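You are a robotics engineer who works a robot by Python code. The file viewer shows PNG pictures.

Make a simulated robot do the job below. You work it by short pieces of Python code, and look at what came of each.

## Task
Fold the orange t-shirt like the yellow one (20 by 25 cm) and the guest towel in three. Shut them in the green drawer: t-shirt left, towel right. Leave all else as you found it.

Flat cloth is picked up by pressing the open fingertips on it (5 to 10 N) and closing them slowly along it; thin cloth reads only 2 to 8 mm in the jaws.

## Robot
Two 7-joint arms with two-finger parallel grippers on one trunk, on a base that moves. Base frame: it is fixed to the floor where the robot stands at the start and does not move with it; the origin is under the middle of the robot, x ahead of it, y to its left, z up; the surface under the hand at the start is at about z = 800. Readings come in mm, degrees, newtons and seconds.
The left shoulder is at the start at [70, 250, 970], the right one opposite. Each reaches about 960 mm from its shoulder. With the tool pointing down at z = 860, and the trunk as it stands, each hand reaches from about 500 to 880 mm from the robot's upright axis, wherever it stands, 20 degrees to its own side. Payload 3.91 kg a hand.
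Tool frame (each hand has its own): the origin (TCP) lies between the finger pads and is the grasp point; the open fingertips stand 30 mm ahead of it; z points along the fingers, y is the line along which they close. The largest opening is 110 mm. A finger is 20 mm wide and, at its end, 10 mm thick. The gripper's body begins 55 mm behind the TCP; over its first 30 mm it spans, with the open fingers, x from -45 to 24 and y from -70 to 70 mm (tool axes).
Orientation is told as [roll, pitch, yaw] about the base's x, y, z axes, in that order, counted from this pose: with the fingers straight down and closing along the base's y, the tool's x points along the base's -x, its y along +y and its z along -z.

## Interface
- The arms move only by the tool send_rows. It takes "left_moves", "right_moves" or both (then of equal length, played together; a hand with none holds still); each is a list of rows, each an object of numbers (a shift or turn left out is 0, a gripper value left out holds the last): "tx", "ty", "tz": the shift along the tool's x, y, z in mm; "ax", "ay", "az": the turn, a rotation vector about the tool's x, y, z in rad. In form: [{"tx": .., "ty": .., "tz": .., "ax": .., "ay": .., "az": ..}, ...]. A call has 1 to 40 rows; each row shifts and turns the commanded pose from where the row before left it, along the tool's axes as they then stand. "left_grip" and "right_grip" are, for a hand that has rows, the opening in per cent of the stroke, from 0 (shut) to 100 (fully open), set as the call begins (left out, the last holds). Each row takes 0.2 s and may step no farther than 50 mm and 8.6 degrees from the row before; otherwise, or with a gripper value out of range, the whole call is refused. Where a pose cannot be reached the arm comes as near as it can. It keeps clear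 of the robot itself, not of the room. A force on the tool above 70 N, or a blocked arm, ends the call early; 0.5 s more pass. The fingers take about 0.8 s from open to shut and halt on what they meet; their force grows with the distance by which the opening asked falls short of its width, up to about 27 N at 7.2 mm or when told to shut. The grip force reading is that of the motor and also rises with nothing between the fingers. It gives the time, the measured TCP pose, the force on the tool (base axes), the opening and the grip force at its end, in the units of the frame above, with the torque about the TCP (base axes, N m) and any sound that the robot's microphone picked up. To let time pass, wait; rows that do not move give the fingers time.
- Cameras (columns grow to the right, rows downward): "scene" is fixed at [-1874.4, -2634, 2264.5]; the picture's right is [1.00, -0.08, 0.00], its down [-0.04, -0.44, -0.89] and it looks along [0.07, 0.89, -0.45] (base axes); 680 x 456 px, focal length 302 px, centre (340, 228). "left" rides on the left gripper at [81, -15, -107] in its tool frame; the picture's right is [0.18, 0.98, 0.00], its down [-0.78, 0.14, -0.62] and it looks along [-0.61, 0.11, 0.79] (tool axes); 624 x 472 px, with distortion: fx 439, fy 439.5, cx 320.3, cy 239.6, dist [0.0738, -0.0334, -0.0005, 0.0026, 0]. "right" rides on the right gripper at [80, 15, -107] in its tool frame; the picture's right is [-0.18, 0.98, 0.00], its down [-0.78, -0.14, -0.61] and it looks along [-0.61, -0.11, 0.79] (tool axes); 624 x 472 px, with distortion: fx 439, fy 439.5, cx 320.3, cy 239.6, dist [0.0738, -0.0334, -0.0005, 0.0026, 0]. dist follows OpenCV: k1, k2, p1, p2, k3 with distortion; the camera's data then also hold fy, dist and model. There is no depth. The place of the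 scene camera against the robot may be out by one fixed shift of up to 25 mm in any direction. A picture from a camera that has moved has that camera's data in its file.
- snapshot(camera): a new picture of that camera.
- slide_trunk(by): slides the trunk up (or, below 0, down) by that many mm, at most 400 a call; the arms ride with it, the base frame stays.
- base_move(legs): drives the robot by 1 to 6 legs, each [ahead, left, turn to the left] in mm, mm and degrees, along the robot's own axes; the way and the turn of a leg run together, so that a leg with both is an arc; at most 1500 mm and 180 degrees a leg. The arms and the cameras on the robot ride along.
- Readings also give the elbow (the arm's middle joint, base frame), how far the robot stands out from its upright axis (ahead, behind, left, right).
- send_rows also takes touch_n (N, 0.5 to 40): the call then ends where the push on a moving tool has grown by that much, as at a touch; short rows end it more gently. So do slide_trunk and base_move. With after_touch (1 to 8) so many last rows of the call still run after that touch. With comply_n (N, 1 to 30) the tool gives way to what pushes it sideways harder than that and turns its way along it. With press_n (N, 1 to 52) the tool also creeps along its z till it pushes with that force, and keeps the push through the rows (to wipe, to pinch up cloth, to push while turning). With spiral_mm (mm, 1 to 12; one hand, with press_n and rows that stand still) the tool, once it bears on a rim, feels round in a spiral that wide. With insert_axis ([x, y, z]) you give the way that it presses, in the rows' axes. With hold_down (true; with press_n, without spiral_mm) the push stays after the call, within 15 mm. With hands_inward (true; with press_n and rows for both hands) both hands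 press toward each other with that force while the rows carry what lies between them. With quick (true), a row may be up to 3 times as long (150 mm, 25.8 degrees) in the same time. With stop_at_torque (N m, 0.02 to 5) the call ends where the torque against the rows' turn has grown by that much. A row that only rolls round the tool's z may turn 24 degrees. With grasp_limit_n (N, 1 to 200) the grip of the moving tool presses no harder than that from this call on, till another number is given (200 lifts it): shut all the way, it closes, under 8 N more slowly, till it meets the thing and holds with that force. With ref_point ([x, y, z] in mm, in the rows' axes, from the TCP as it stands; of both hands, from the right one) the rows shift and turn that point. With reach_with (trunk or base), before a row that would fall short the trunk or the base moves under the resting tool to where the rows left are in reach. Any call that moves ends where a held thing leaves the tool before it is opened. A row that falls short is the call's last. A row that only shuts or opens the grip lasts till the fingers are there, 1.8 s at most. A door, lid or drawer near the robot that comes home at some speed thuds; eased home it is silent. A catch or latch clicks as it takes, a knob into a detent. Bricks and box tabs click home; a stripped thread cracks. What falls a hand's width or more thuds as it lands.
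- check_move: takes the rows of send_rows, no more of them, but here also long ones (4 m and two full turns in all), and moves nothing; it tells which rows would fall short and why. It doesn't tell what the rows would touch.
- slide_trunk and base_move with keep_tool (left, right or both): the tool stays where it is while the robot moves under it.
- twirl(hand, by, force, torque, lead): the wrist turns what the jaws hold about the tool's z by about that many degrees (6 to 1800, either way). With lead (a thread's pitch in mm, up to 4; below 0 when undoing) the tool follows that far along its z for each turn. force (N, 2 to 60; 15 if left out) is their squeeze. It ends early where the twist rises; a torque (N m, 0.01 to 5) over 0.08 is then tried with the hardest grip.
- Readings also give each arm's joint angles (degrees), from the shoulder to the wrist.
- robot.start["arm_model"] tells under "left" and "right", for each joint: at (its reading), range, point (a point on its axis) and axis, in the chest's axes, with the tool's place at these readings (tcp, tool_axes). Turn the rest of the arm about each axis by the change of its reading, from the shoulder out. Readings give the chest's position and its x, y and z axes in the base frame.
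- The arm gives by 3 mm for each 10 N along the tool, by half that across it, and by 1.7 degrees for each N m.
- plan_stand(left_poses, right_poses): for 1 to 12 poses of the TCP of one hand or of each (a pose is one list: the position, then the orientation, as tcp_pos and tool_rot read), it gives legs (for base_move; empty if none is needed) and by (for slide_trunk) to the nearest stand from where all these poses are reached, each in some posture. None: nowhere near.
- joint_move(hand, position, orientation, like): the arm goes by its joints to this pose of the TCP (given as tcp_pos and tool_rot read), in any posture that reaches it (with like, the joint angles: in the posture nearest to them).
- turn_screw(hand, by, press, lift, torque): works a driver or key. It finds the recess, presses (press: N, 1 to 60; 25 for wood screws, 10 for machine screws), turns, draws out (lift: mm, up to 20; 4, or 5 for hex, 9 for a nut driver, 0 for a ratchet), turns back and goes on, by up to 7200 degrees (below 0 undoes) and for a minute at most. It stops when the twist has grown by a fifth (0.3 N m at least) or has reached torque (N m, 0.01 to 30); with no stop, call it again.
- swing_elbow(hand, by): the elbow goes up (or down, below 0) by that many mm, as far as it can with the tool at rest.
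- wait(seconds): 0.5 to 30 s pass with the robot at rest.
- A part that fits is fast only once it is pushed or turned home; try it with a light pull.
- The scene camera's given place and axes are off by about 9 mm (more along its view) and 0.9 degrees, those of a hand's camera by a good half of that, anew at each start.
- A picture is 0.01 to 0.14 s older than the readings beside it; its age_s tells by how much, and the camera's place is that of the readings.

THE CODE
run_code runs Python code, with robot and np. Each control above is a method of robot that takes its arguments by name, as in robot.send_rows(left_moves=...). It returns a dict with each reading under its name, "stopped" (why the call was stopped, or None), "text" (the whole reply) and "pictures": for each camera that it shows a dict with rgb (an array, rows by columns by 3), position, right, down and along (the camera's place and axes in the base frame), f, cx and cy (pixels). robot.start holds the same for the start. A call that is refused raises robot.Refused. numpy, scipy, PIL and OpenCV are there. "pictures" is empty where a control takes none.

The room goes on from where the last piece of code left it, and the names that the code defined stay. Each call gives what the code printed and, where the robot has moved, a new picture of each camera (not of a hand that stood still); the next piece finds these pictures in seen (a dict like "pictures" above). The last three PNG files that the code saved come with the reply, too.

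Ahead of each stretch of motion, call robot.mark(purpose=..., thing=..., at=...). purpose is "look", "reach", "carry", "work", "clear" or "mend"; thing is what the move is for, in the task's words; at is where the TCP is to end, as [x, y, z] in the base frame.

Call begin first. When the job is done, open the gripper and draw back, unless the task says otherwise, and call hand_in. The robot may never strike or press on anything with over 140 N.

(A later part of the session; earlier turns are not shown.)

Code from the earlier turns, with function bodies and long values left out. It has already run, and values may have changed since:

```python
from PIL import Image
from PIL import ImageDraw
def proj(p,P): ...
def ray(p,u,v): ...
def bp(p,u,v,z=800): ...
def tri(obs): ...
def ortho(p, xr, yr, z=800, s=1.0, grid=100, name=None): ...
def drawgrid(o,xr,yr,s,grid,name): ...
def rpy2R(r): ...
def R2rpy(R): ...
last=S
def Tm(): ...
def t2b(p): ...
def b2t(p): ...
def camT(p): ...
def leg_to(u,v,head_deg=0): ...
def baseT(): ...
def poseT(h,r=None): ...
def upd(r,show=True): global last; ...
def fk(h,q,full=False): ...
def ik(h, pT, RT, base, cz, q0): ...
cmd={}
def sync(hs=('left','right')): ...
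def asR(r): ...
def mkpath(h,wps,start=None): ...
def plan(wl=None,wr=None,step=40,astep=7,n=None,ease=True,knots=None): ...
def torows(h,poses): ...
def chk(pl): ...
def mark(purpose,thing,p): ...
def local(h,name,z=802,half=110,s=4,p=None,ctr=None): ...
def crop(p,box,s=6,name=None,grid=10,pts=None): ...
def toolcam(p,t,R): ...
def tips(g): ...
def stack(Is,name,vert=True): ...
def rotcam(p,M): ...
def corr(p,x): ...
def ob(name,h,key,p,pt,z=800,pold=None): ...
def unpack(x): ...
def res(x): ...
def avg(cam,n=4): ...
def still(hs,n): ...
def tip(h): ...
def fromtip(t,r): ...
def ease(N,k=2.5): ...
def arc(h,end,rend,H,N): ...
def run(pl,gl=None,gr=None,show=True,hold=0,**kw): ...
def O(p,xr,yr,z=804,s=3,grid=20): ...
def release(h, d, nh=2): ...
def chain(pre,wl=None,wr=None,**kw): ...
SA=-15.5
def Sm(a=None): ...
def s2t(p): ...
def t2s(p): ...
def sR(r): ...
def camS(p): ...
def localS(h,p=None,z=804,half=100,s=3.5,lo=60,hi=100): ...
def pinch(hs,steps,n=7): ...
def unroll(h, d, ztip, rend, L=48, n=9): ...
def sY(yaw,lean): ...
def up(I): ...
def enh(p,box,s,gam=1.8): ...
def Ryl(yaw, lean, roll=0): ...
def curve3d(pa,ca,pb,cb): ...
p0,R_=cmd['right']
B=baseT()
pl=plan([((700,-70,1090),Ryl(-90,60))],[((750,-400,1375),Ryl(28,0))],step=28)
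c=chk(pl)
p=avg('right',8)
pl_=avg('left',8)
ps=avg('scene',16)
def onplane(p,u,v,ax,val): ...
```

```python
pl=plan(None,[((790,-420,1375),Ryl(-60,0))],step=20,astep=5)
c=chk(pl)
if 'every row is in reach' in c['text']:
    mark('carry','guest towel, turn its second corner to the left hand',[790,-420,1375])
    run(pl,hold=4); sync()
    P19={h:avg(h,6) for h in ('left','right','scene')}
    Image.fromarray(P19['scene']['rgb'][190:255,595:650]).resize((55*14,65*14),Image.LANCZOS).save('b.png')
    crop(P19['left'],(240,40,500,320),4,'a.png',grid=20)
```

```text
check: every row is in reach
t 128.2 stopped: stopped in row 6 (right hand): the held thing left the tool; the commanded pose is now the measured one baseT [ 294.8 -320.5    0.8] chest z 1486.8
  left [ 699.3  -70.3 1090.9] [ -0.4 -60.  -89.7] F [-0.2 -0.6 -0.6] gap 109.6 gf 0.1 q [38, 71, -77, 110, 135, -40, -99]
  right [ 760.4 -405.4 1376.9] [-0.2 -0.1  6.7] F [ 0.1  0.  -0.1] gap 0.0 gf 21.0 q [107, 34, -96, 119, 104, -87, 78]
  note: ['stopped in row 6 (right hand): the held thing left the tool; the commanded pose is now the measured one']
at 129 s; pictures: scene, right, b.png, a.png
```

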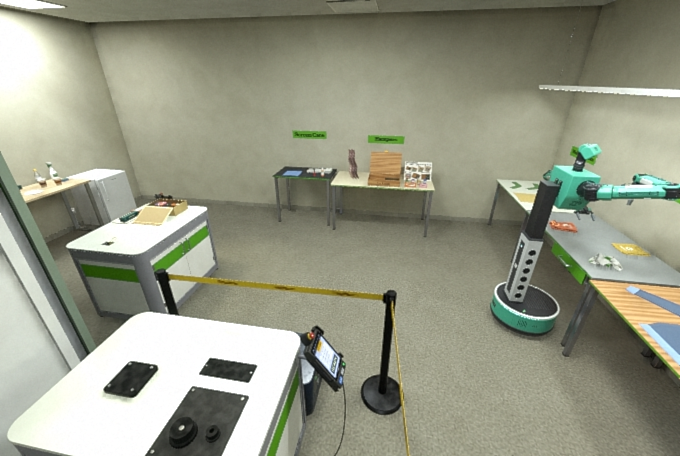

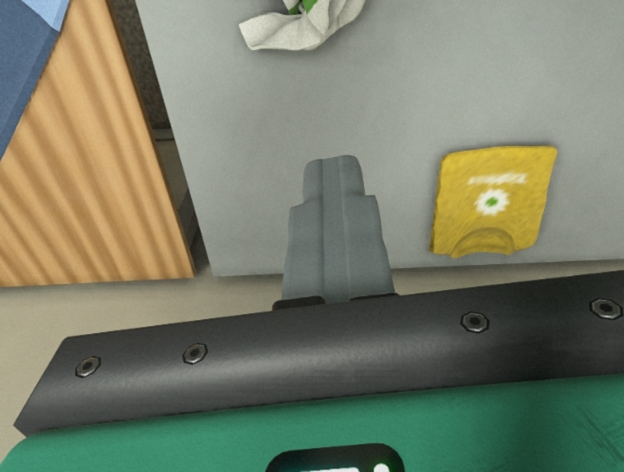

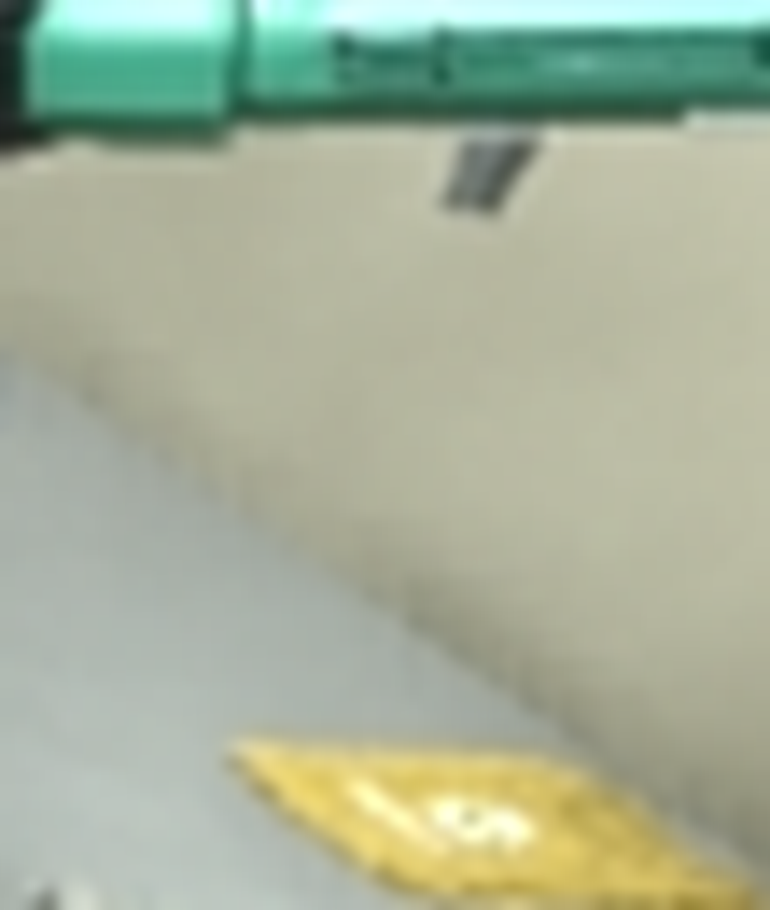

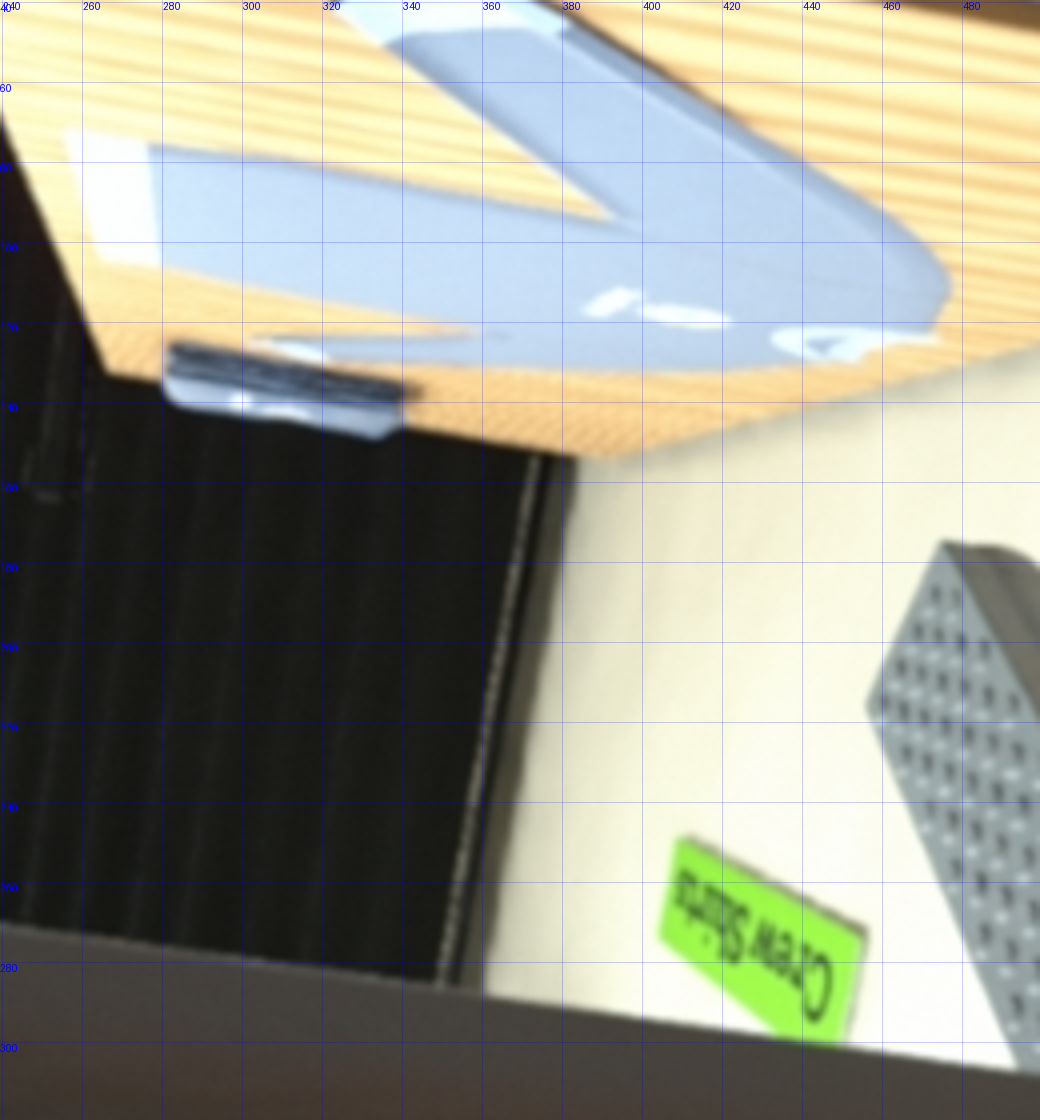

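```python
sync()
pl=plan([((720,-190,1100),Ryl(-85,0))],[((630,-440,1090),Ryl(0,0))],step=35)
c=chk(pl)
if 'every row is in reach' in c['text']:
    mark('mend','guest towel, dropped on the table',[630,-440,1090])
    run(pl,gr=100); sync()
    P20={h:avg(h,6) for h in ('left','right')}
    stack([O(P20[h],(600,920),(-580,-240),z=815,s=2.3) for h in ('left','right')],'a.png',False)
```

```text
check: every row is in reach
t 132.5 stopped: None baseT [ 294.8 -320.5    0.8] chest z 1487.2
  left [ 720.  -190.1 1100.3] [ -0.    0.1 -85.1] F [0.1 0.2 0. ] gap 109.6 gf 0.1 q [66, 39, -96, 120, 63, -82, -2]
  right [ 630.1 -440.  1090.7] [ 0.1 -0.1  0.1] F [ 0.3  0.2 -0.1] gap 109.9 gf 0.1 q [78, 35, -119, 132, 57, -72, 106]
at 133 s; pictures: scene, right, left, a.png
```

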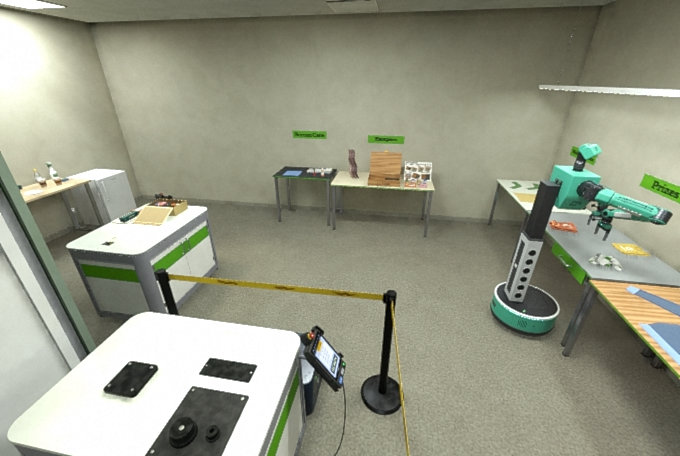

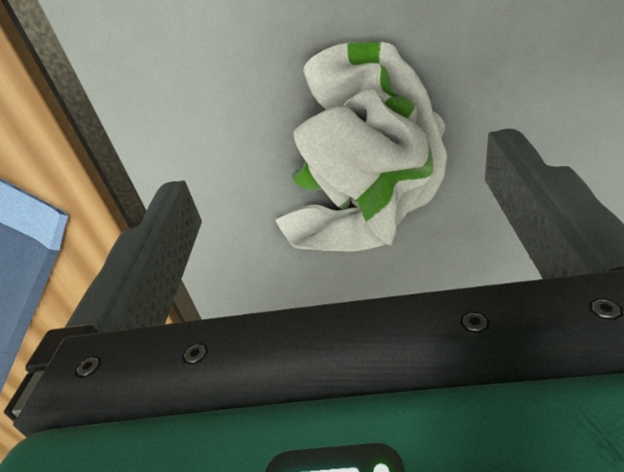

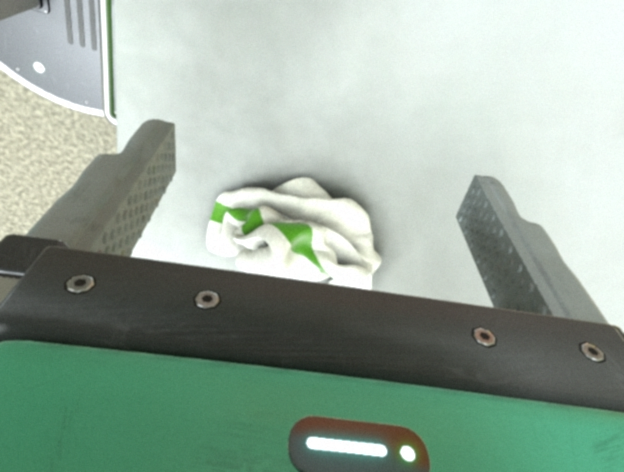

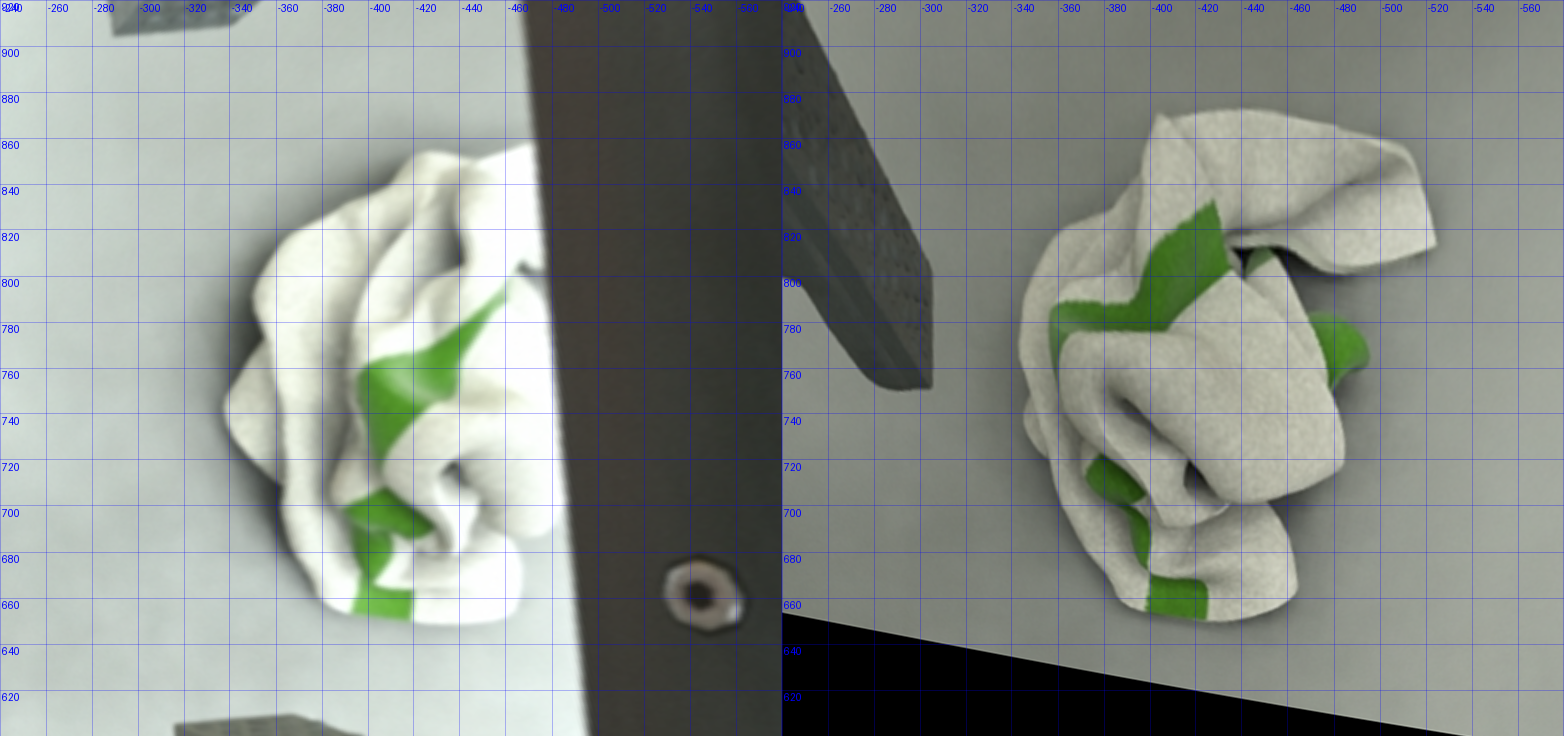

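```python
pR=avg('right',12);pL=avg('left',12)
def stretch(p,lo,hi,g=1.0):
    q=dict(p);q['rgb']=(np.clip((p['rgb'].astype(float)-lo)/(hi-lo),0,1)**g*255).astype(np.uint8);return q
crop(stretch(pR,50,200,1.2),(265,30,455,260),6,'a.png',grid=20)
crop(stretch(pL,120,255,2.0),(195,170,395,295),7,'b.png',grid=20)
```

```text
at 133 s; pictures: a.png, b.png
```

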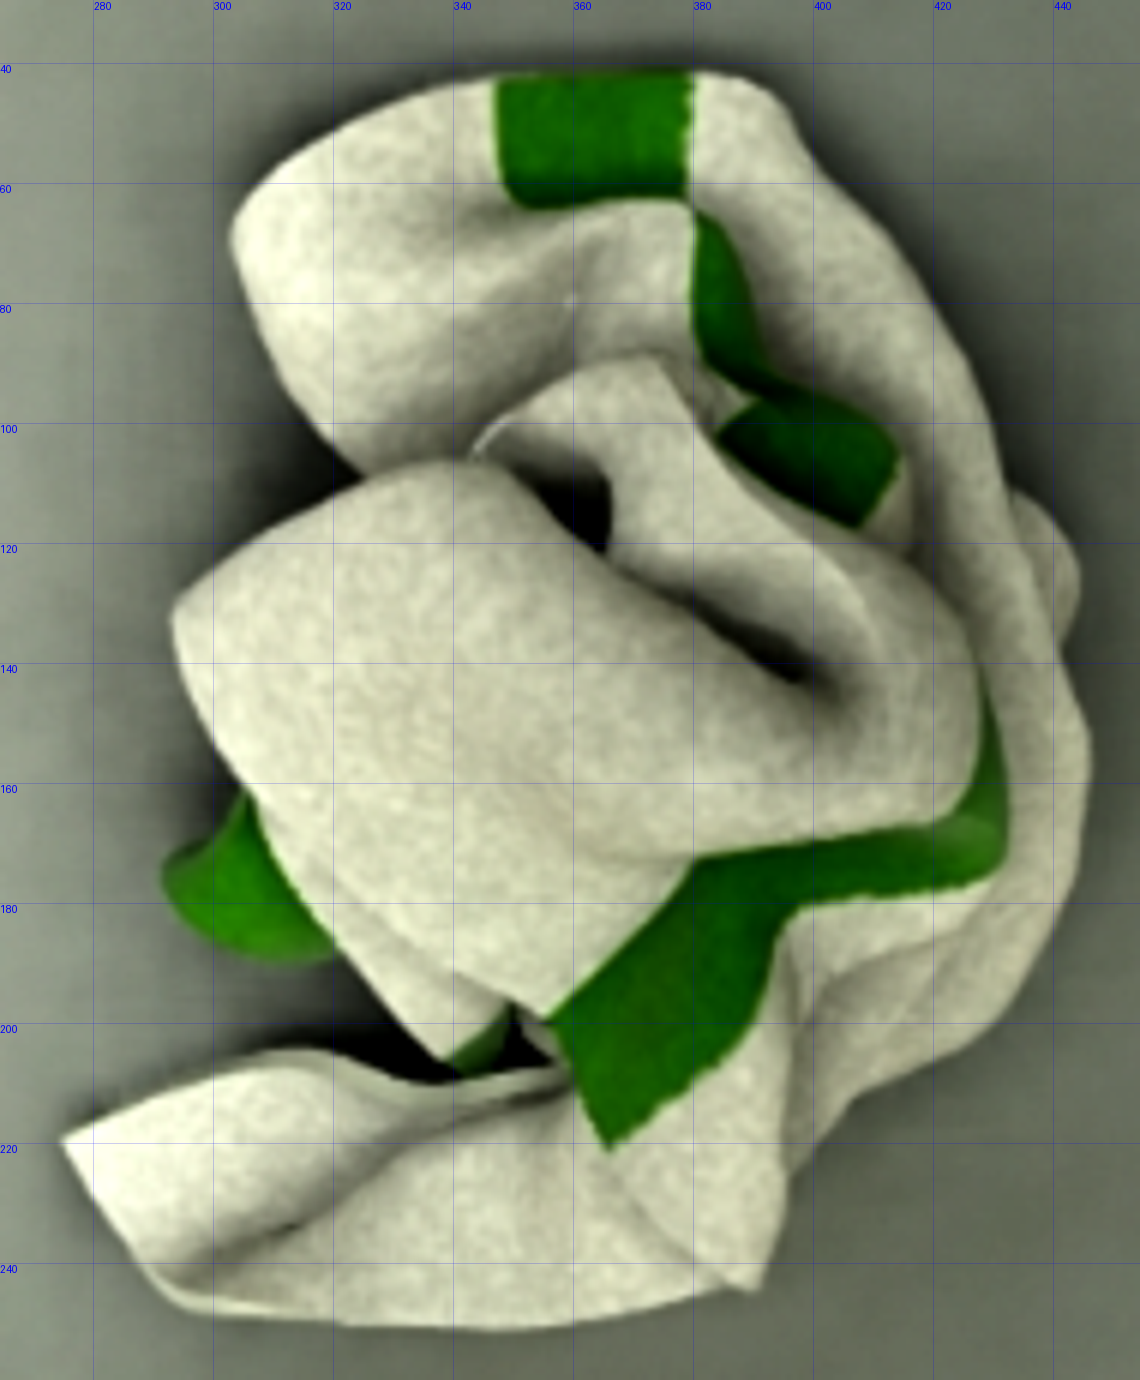

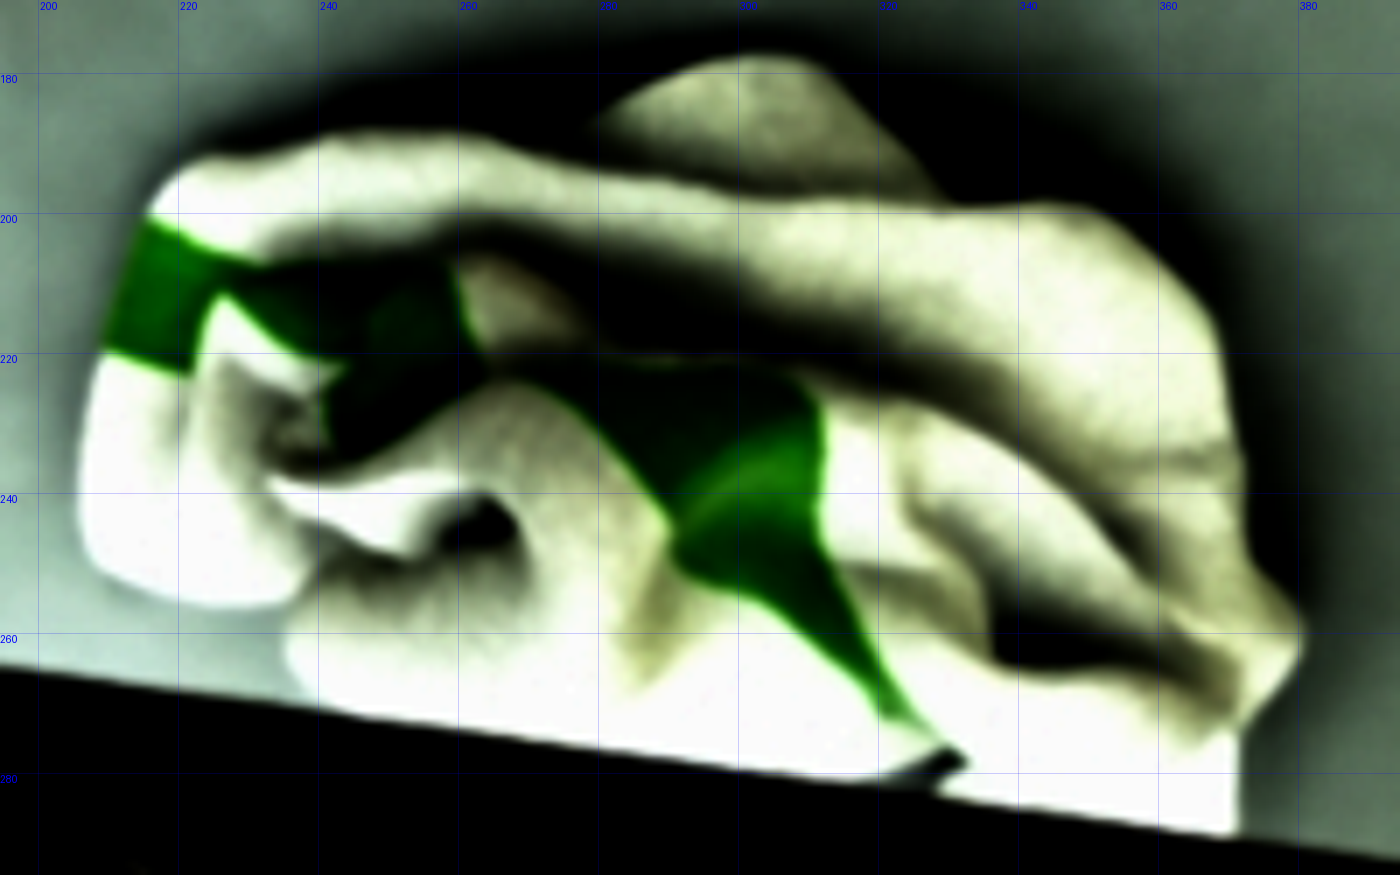

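```python
def epi(pa,uv,pb,zs): return proj(pb,np.array([bp(pa,*uv,z) for z in zs]))
I=crop(stretch(pL,140,255,1.5),(280,200,400,300),11,grid=20);D=ImageDraw.Draw(I)
for uv,col in [((390,244),'red'),((366,221),'blue'),((356,200),'magenta'),((396,185),'orange'),((431,173),'cyan')]:
    zs=np.arange(800,891,10);e=epi(pR,uv,pL,zs)
    for z,(u,v) in zip(zs,e):
        a,b=(u-280+.5)*11,(v-200+.5)*11;D.ellipse([a-3,b-3,a+3,b+3],fill=col);D.text((a+5,b-5),str(z),fill=col)
I.save('a.png')
```

```text
at 133 s; pictures: a.png
```

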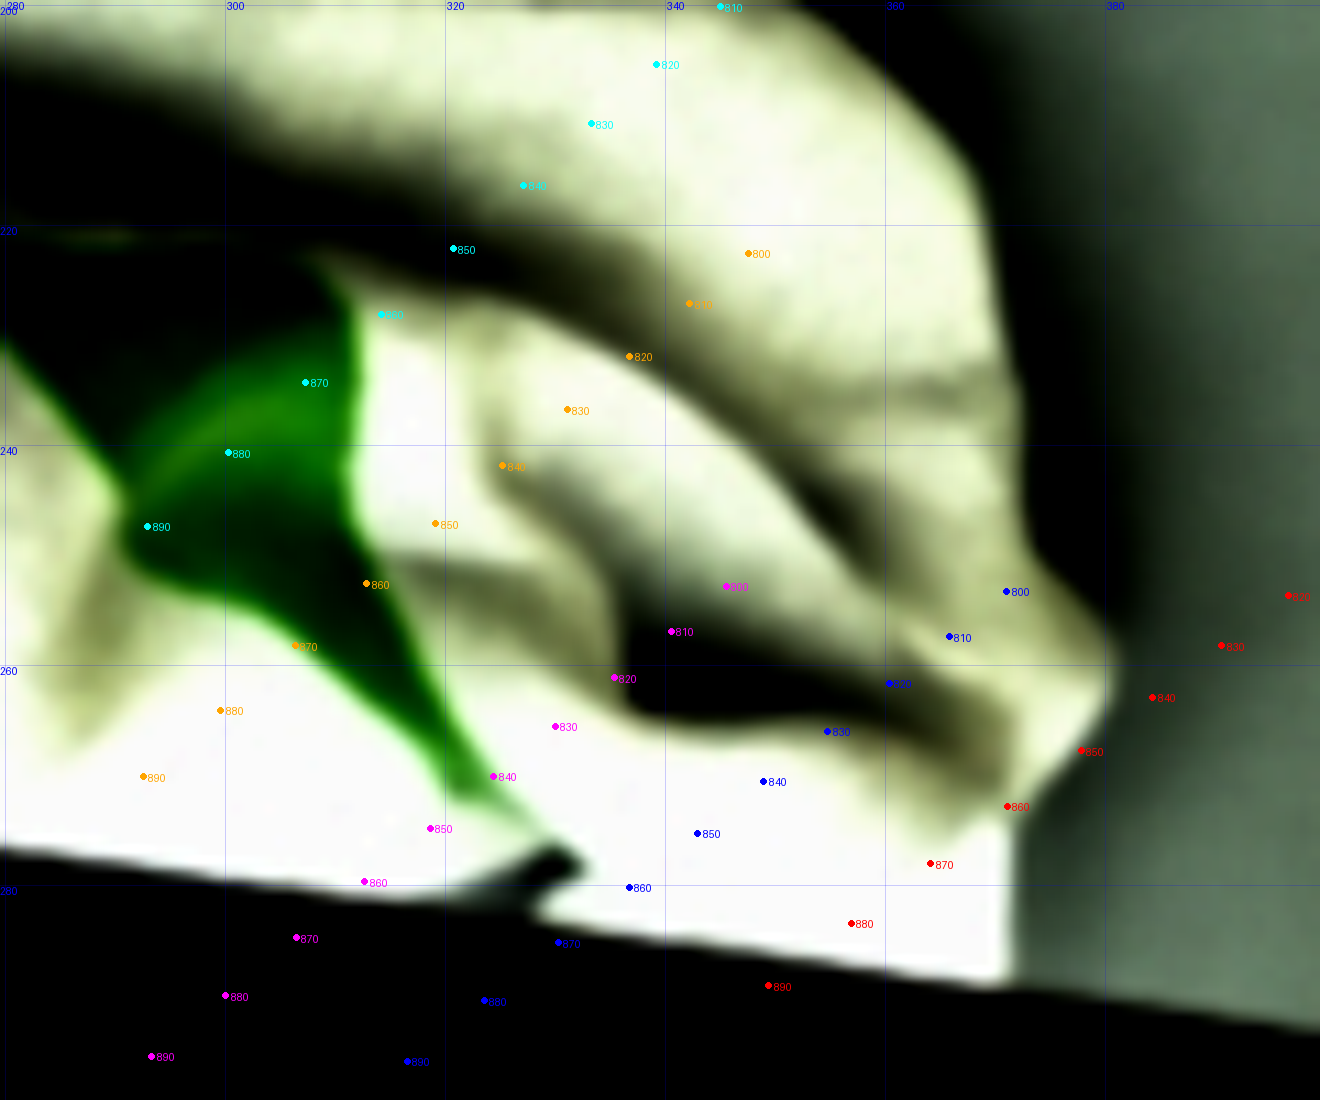

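```python
pl=plan([((850,-230,960),Ryl(-100,35))],[((795,-420,995),Ryl(0,0))],step=30)
c=chk(pl)
if 'every row is in reach' in c['text']:
    mark('reach','guest towel, free corner',[795,-420,995])
    run(pl); sync()
    P21={h:avg(h,8) for h in ('left','right')}
    crop(stretch(P21['right'],40,200,1.2),(190,0,490,270),4,'a.png',grid=20)
    crop(stretch(P21['left'],80,255,1.5),(170,90,470,280),5,'b.png',grid=20)
```

```text
check: every row is in reach
t 134.6 stopped: None baseT [ 294.8 -320.5    0.8] chest z 1487.1
  left [ 850.7 -230.3  960. ] [   0.1  -35.2 -100. ] F [-0.1 -0.3 -0.2] gap 109.6 gf 0.0 q [51, 31, -86, 78, 95, -49, -69]
  right [ 795.5 -419.9  994.1] [-0.2  0.3 -0.2] F [-0.3  0.3 -0.2] gap 109.9 gf 0.1 q [74, 27, -117, 97, 69, -60, 81]
at 135 s; pictures: scene, right, left, a.png, b.png
```

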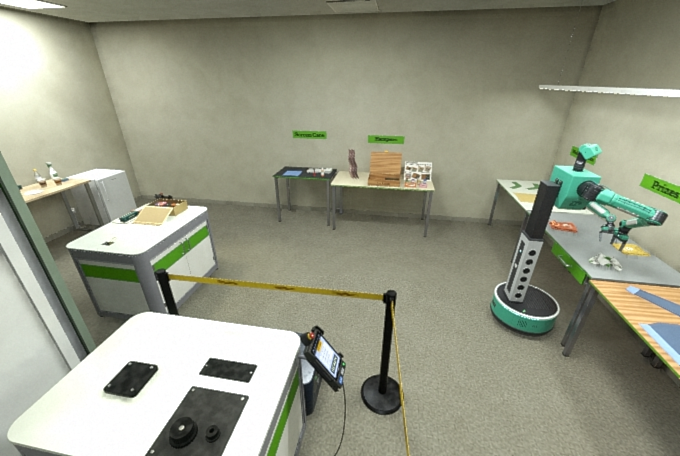

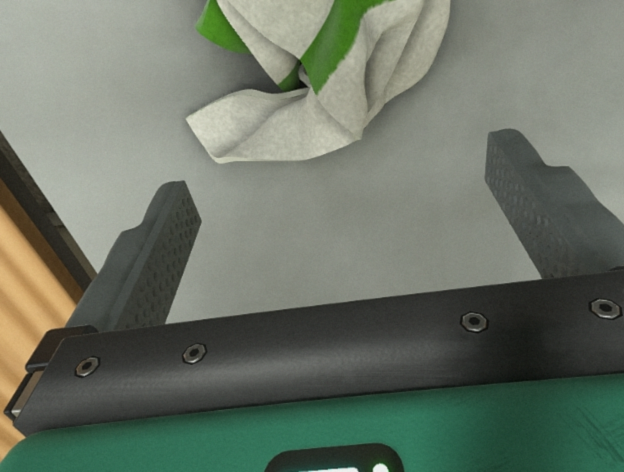

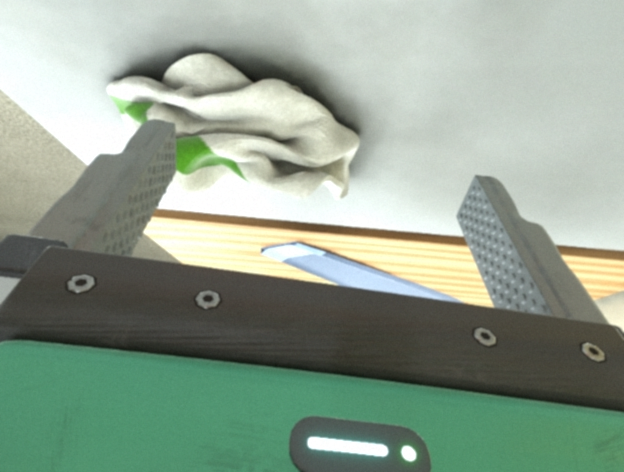

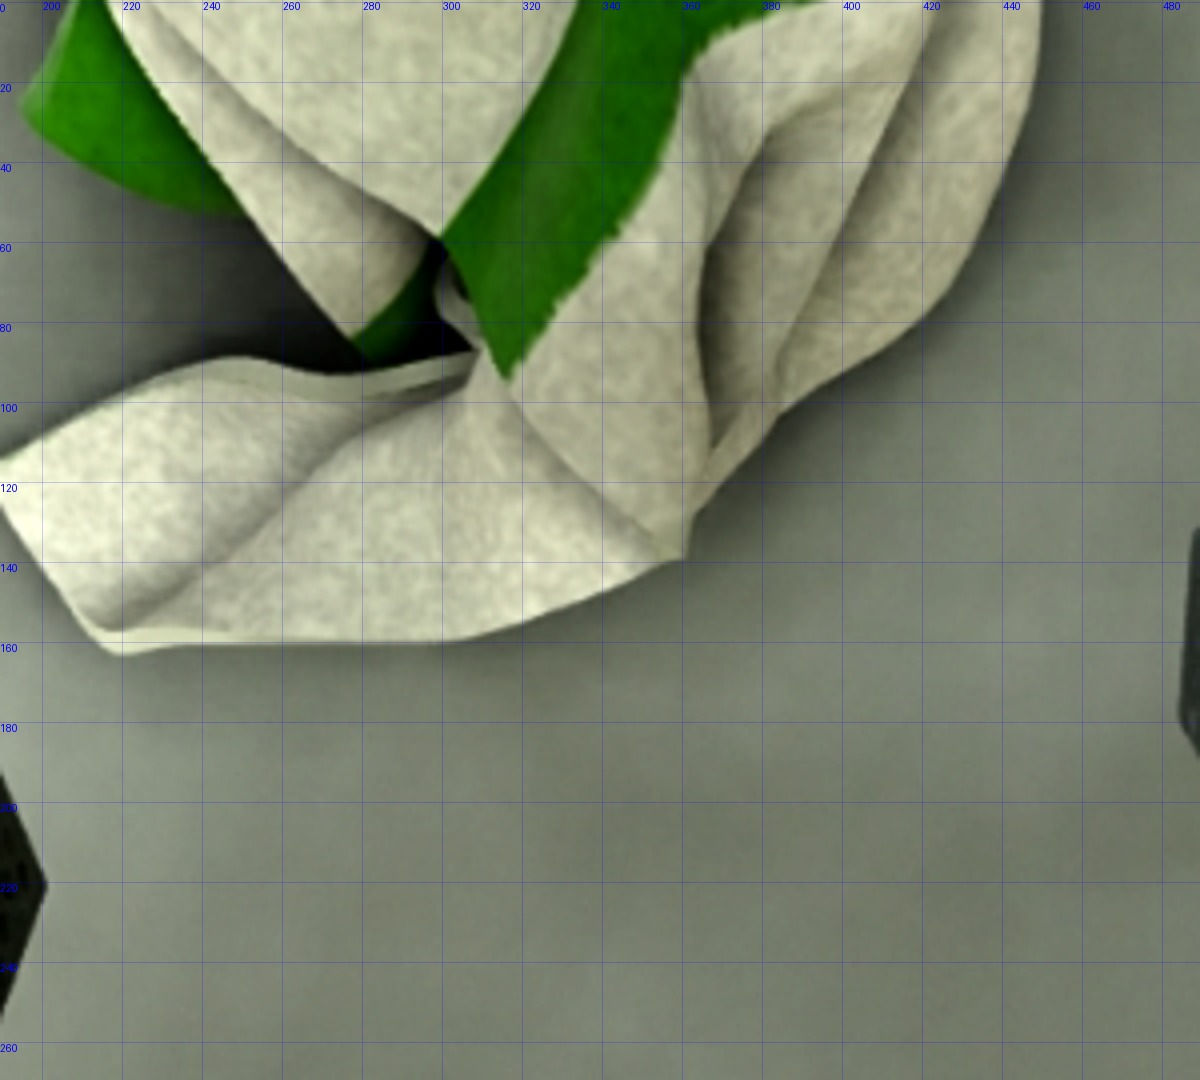

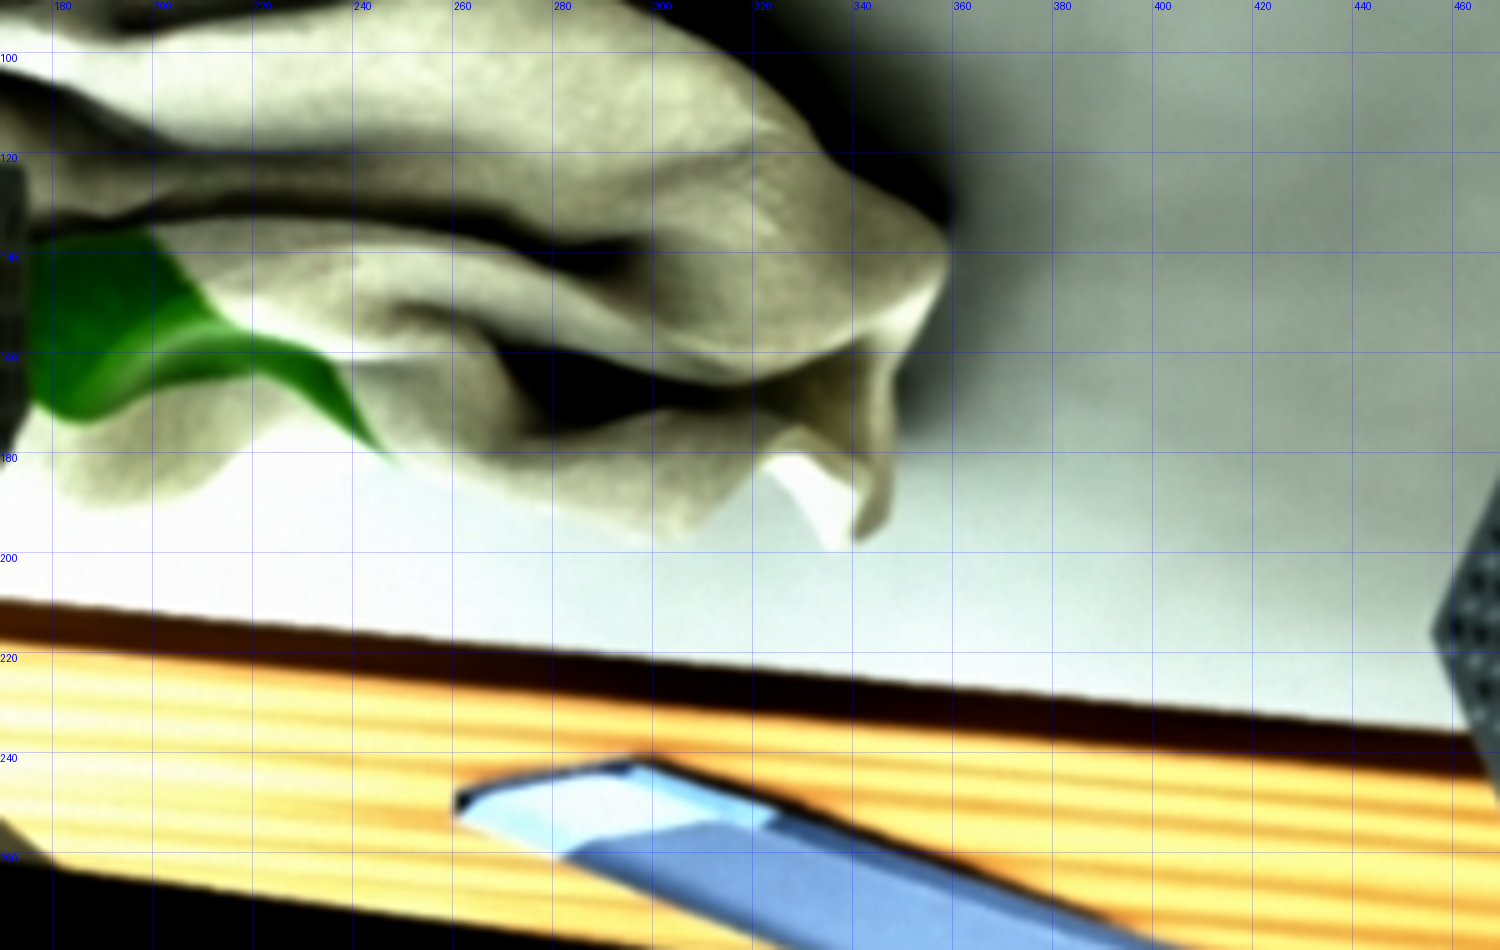

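```python
p1=P21['right'];l1=P21['left']
stack([crop(stretch(p1,40,210,1.3),(170,70,330,180),7,grid=10),crop(stretch(pR,50,210,1.3),(265,190,375,260),10,grid=10)],'a.png')
for n,a,b in [('tip',(275,219.5),(186,118.5)),('bend',(295,247.5),(217,162)),('stripe apex',(366,221),(316,95)),('peak',(390,244.5),(360,139))]:
    X,e=tri([(pR,*a),(p1,*b)]);print(n,X.round(1),e,'in left',proj(l1,X).round())
```

```text
tip [ 821.4 -526.5  803.4] [array([ 0.2, -0.2]), array([-0.3,  0.3])] in left [320. 175.]
bend [ 847.8 -508.5  824.8] [array([ 0.2, -0.2]), array([-0.3,  0.2])] in left [343. 189.]
stripe apex [ 801.2 -428.   857.8] [array([-0.3,  0.1]), array([ 0.4, -0.2])] in left [284. 180.]
peak [ 829.2 -407.3  864. ] [array([ 0.3, -0.1]), array([-0.4,  0.2])] in left [316. 179.]
at 135 s; pictures: a.png
```

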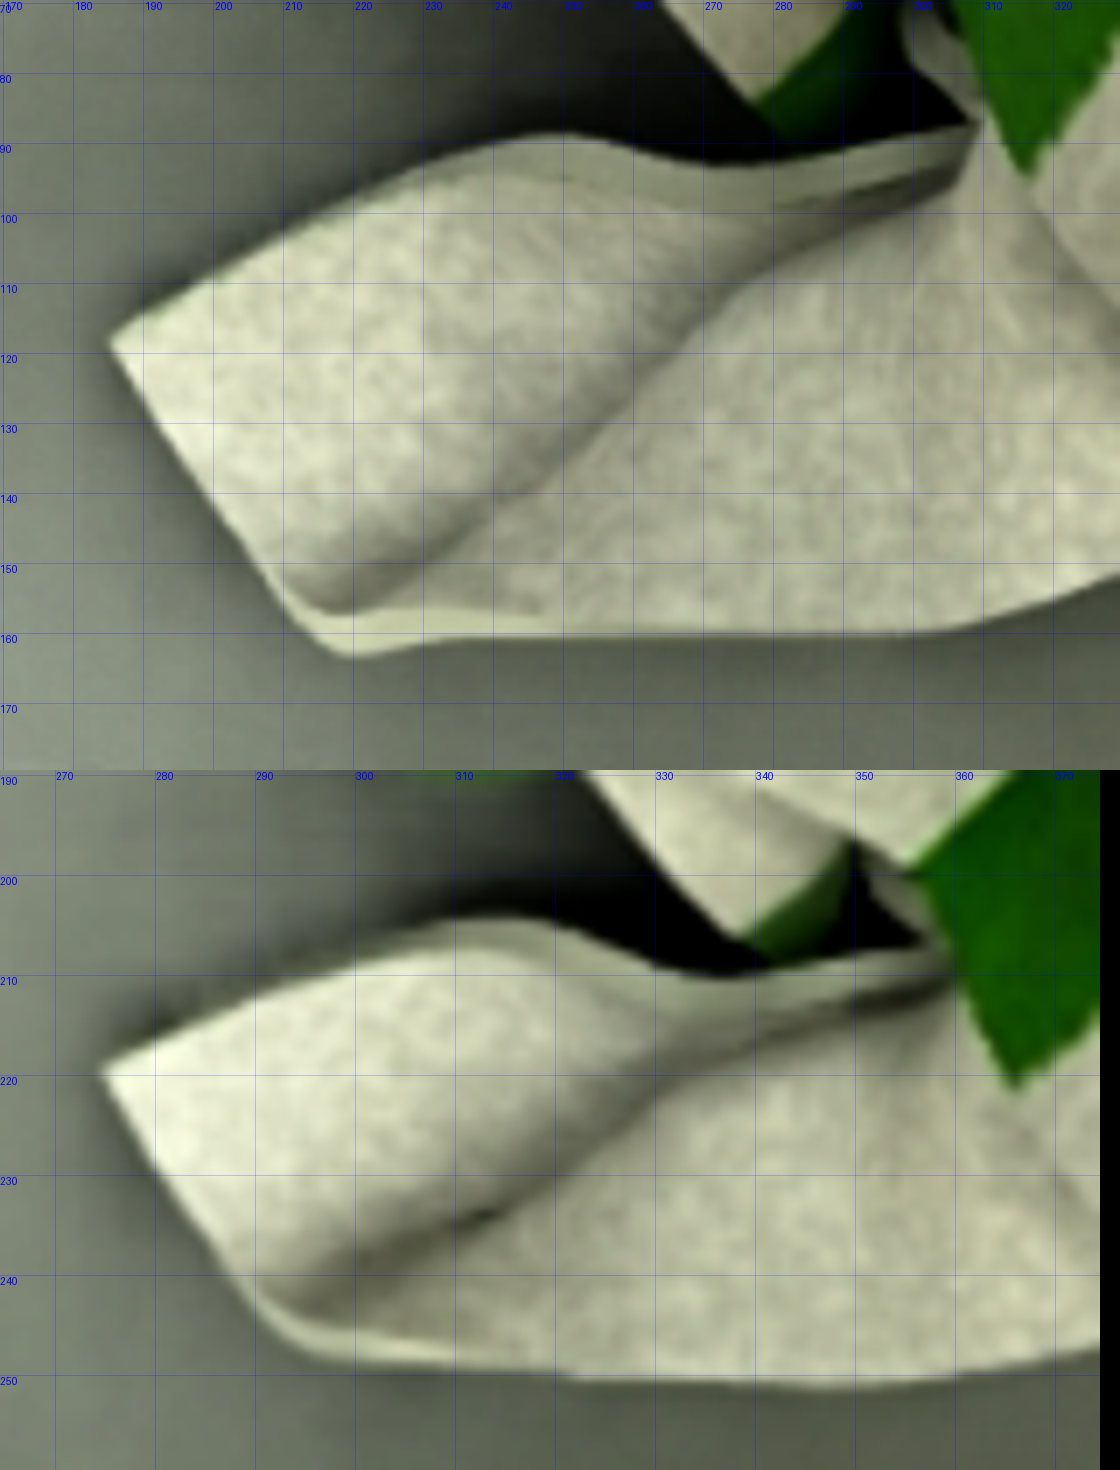

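```python
RT=Ryl(74,0)
pl=plan([((790,-80,1040),Ryl(-95,50)),((760,0,1090),Ryl(-90,60))],[((825,-490,910),Ryl(65,0)),((829,-498,868),RT)],step=30)
c=chk(pl)
if 'every row is in reach' in c['text']:
    mark('reach','guest towel, corner',[829,-498,832])
    run(pl,gr=44); sync()
    p=avg('right',6); SA0=SA; SA=0
    localS('right',p,z=815,lo=70,hi=70,half=80,s=6).save('a.png'); SA=SA0
```

```text
check: every row is in reach
t 139.0 stopped: None baseT [ 294.8 -320.5    0.8] chest z 1486.9
  left [ 759.5    0.  1091. ] [ -0.1 -59.9 -90.1] F [-0.3 -0.5 -0.7] gap 109.6 gf 0.1 q [33, 69, -65, 96, 137, -55, -102]
  right [ 828.5 -497.8  868.4] [ 0.  -0.1 74. ] F [0.  0.3 0.1] gap 48.9 gf 0.0 q [67, 26, -125, 77, 73, -43, -7]
at 139 s; pictures: scene, right, left, a.png
```

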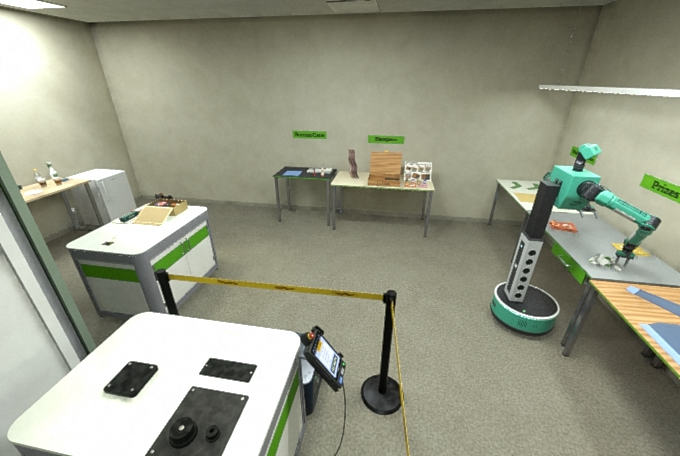

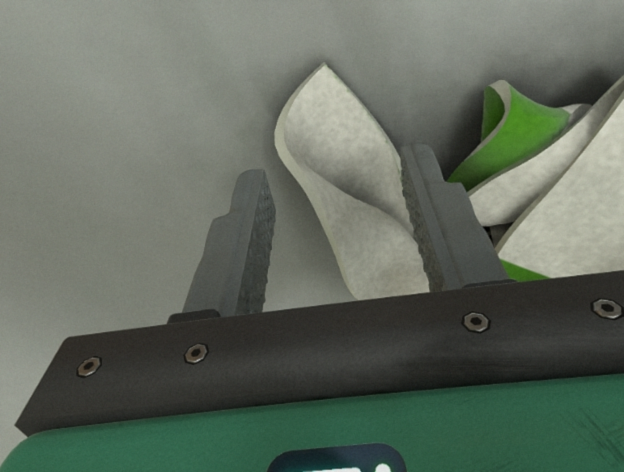

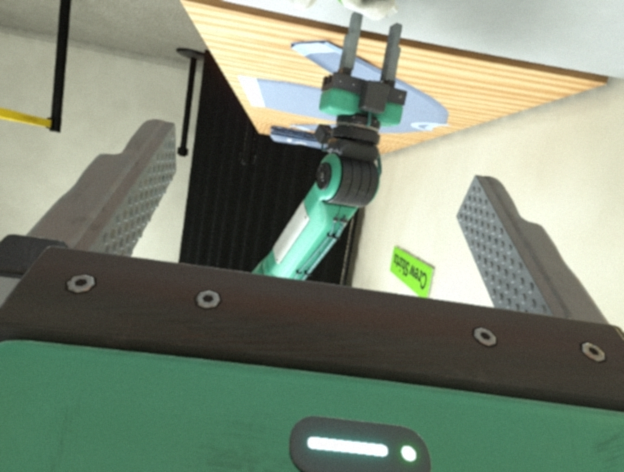

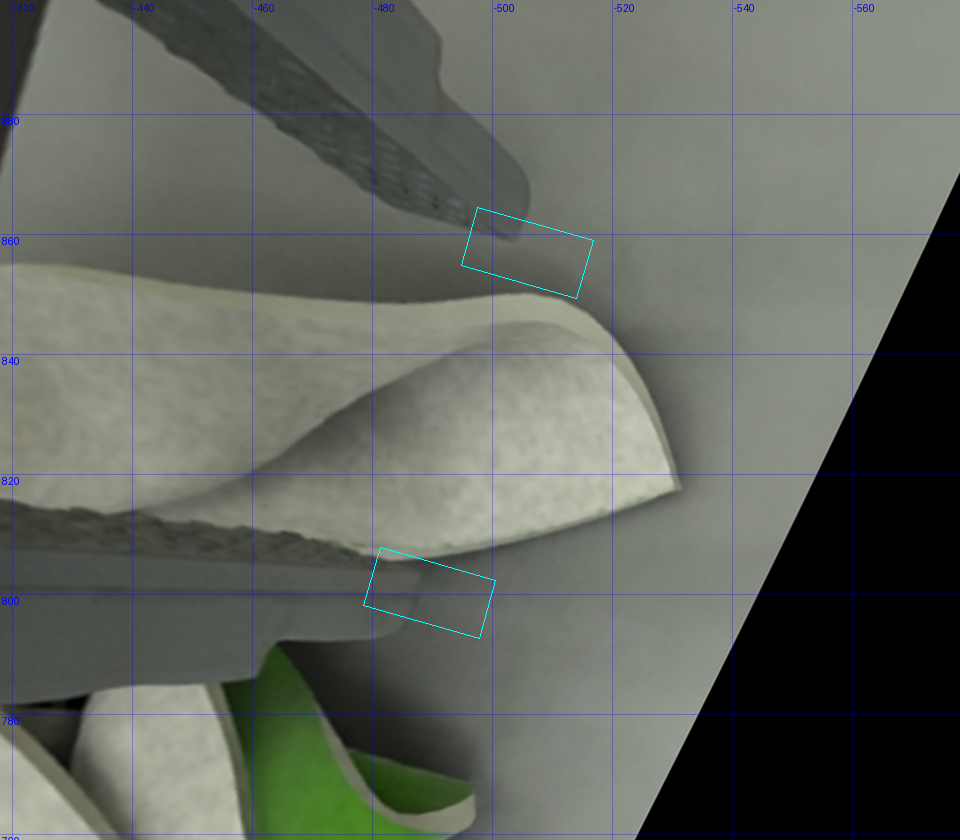

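```python
run(plan(None,[((829,-499,831),RT)],step=15),show=False)
r=run(still(['right'],2),gr=25,show=False)
r=run(still(['right'],6),gr=0)
```

```text
t 143.0 stopped: None baseT [ 294.8 -320.5    0.8] chest z 1487.4
  left [ 759.7   -0.  1091. ] [ -0.1 -59.9 -90.1] F [-0.1 -0.4 -0.5] gap 109.6 gf 0.1 q [33, 69, -65, 96, 137, -55, -102]
  right [ 829.7 -499.   831.2] [ 0.1 -0.2 74.2] F [-0.2 -0.1  3. ] gap 4.9 gf 27.2 q [63, 23, -125, 70, 75, -40, -11]
at 143 s; pictures: scene, right
```

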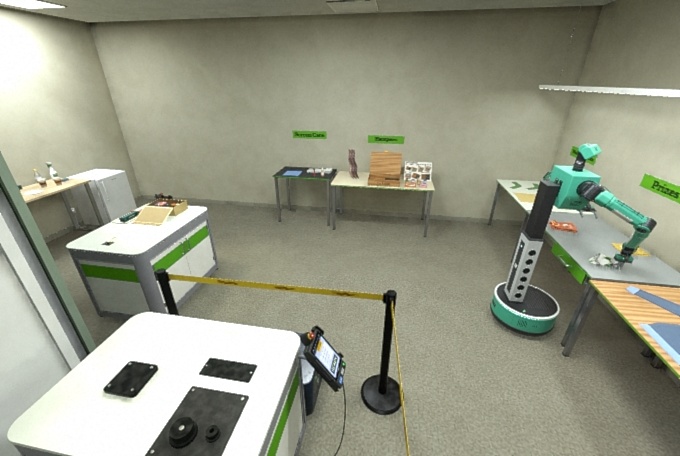

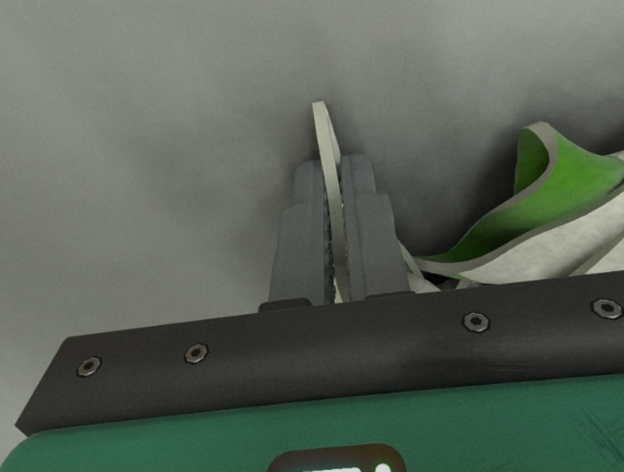

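```python
sync()
pl=plan(None,[((820,-485,930),RT),((790,-440,1150),RT),((780,-420,1420),RT)],step=32)
c=chk(pl)
if 'every row is in reach' in c['text']:
    mark('carry','guest towel, lift it by the corner',[780,-420,1420])
    run(pl,hold=3); sync()
    P22={h:avg(h,3) for h in ('left','right','scene')}
    Image.fromarray(P22['scene']['rgb'][190:265,590:650]).resize((60*13,75*13),Image.LANCZOS).save('b.png')
    crop(P22['left'],(220,0,480,300),4,grid=0).rotate(180).save('a.png')
```

```text
check: every row is in reach
t 148.5 stopped: None baseT [ 294.8 -320.5    0.8] chest z 1487.2
  left [ 7.597e+02 -1.000e-01  1.091e+03] [ -0.1 -59.9 -90.1] F [-0.5 -0.4 -0.5] gap 109.6 gf 0.0 q [33, 69, -65, 96, 137, -55, -102]
  right [ 778.  -417.9 1419. ] [-0.3  0.1 73.8] F [ 0.   0.2 -1. ] gap 4.9 gf 27.0 q [117, 35, -101, 116, 111, -85, 5]
at 153 s; pictures: scene, right, b.png, a.png
```

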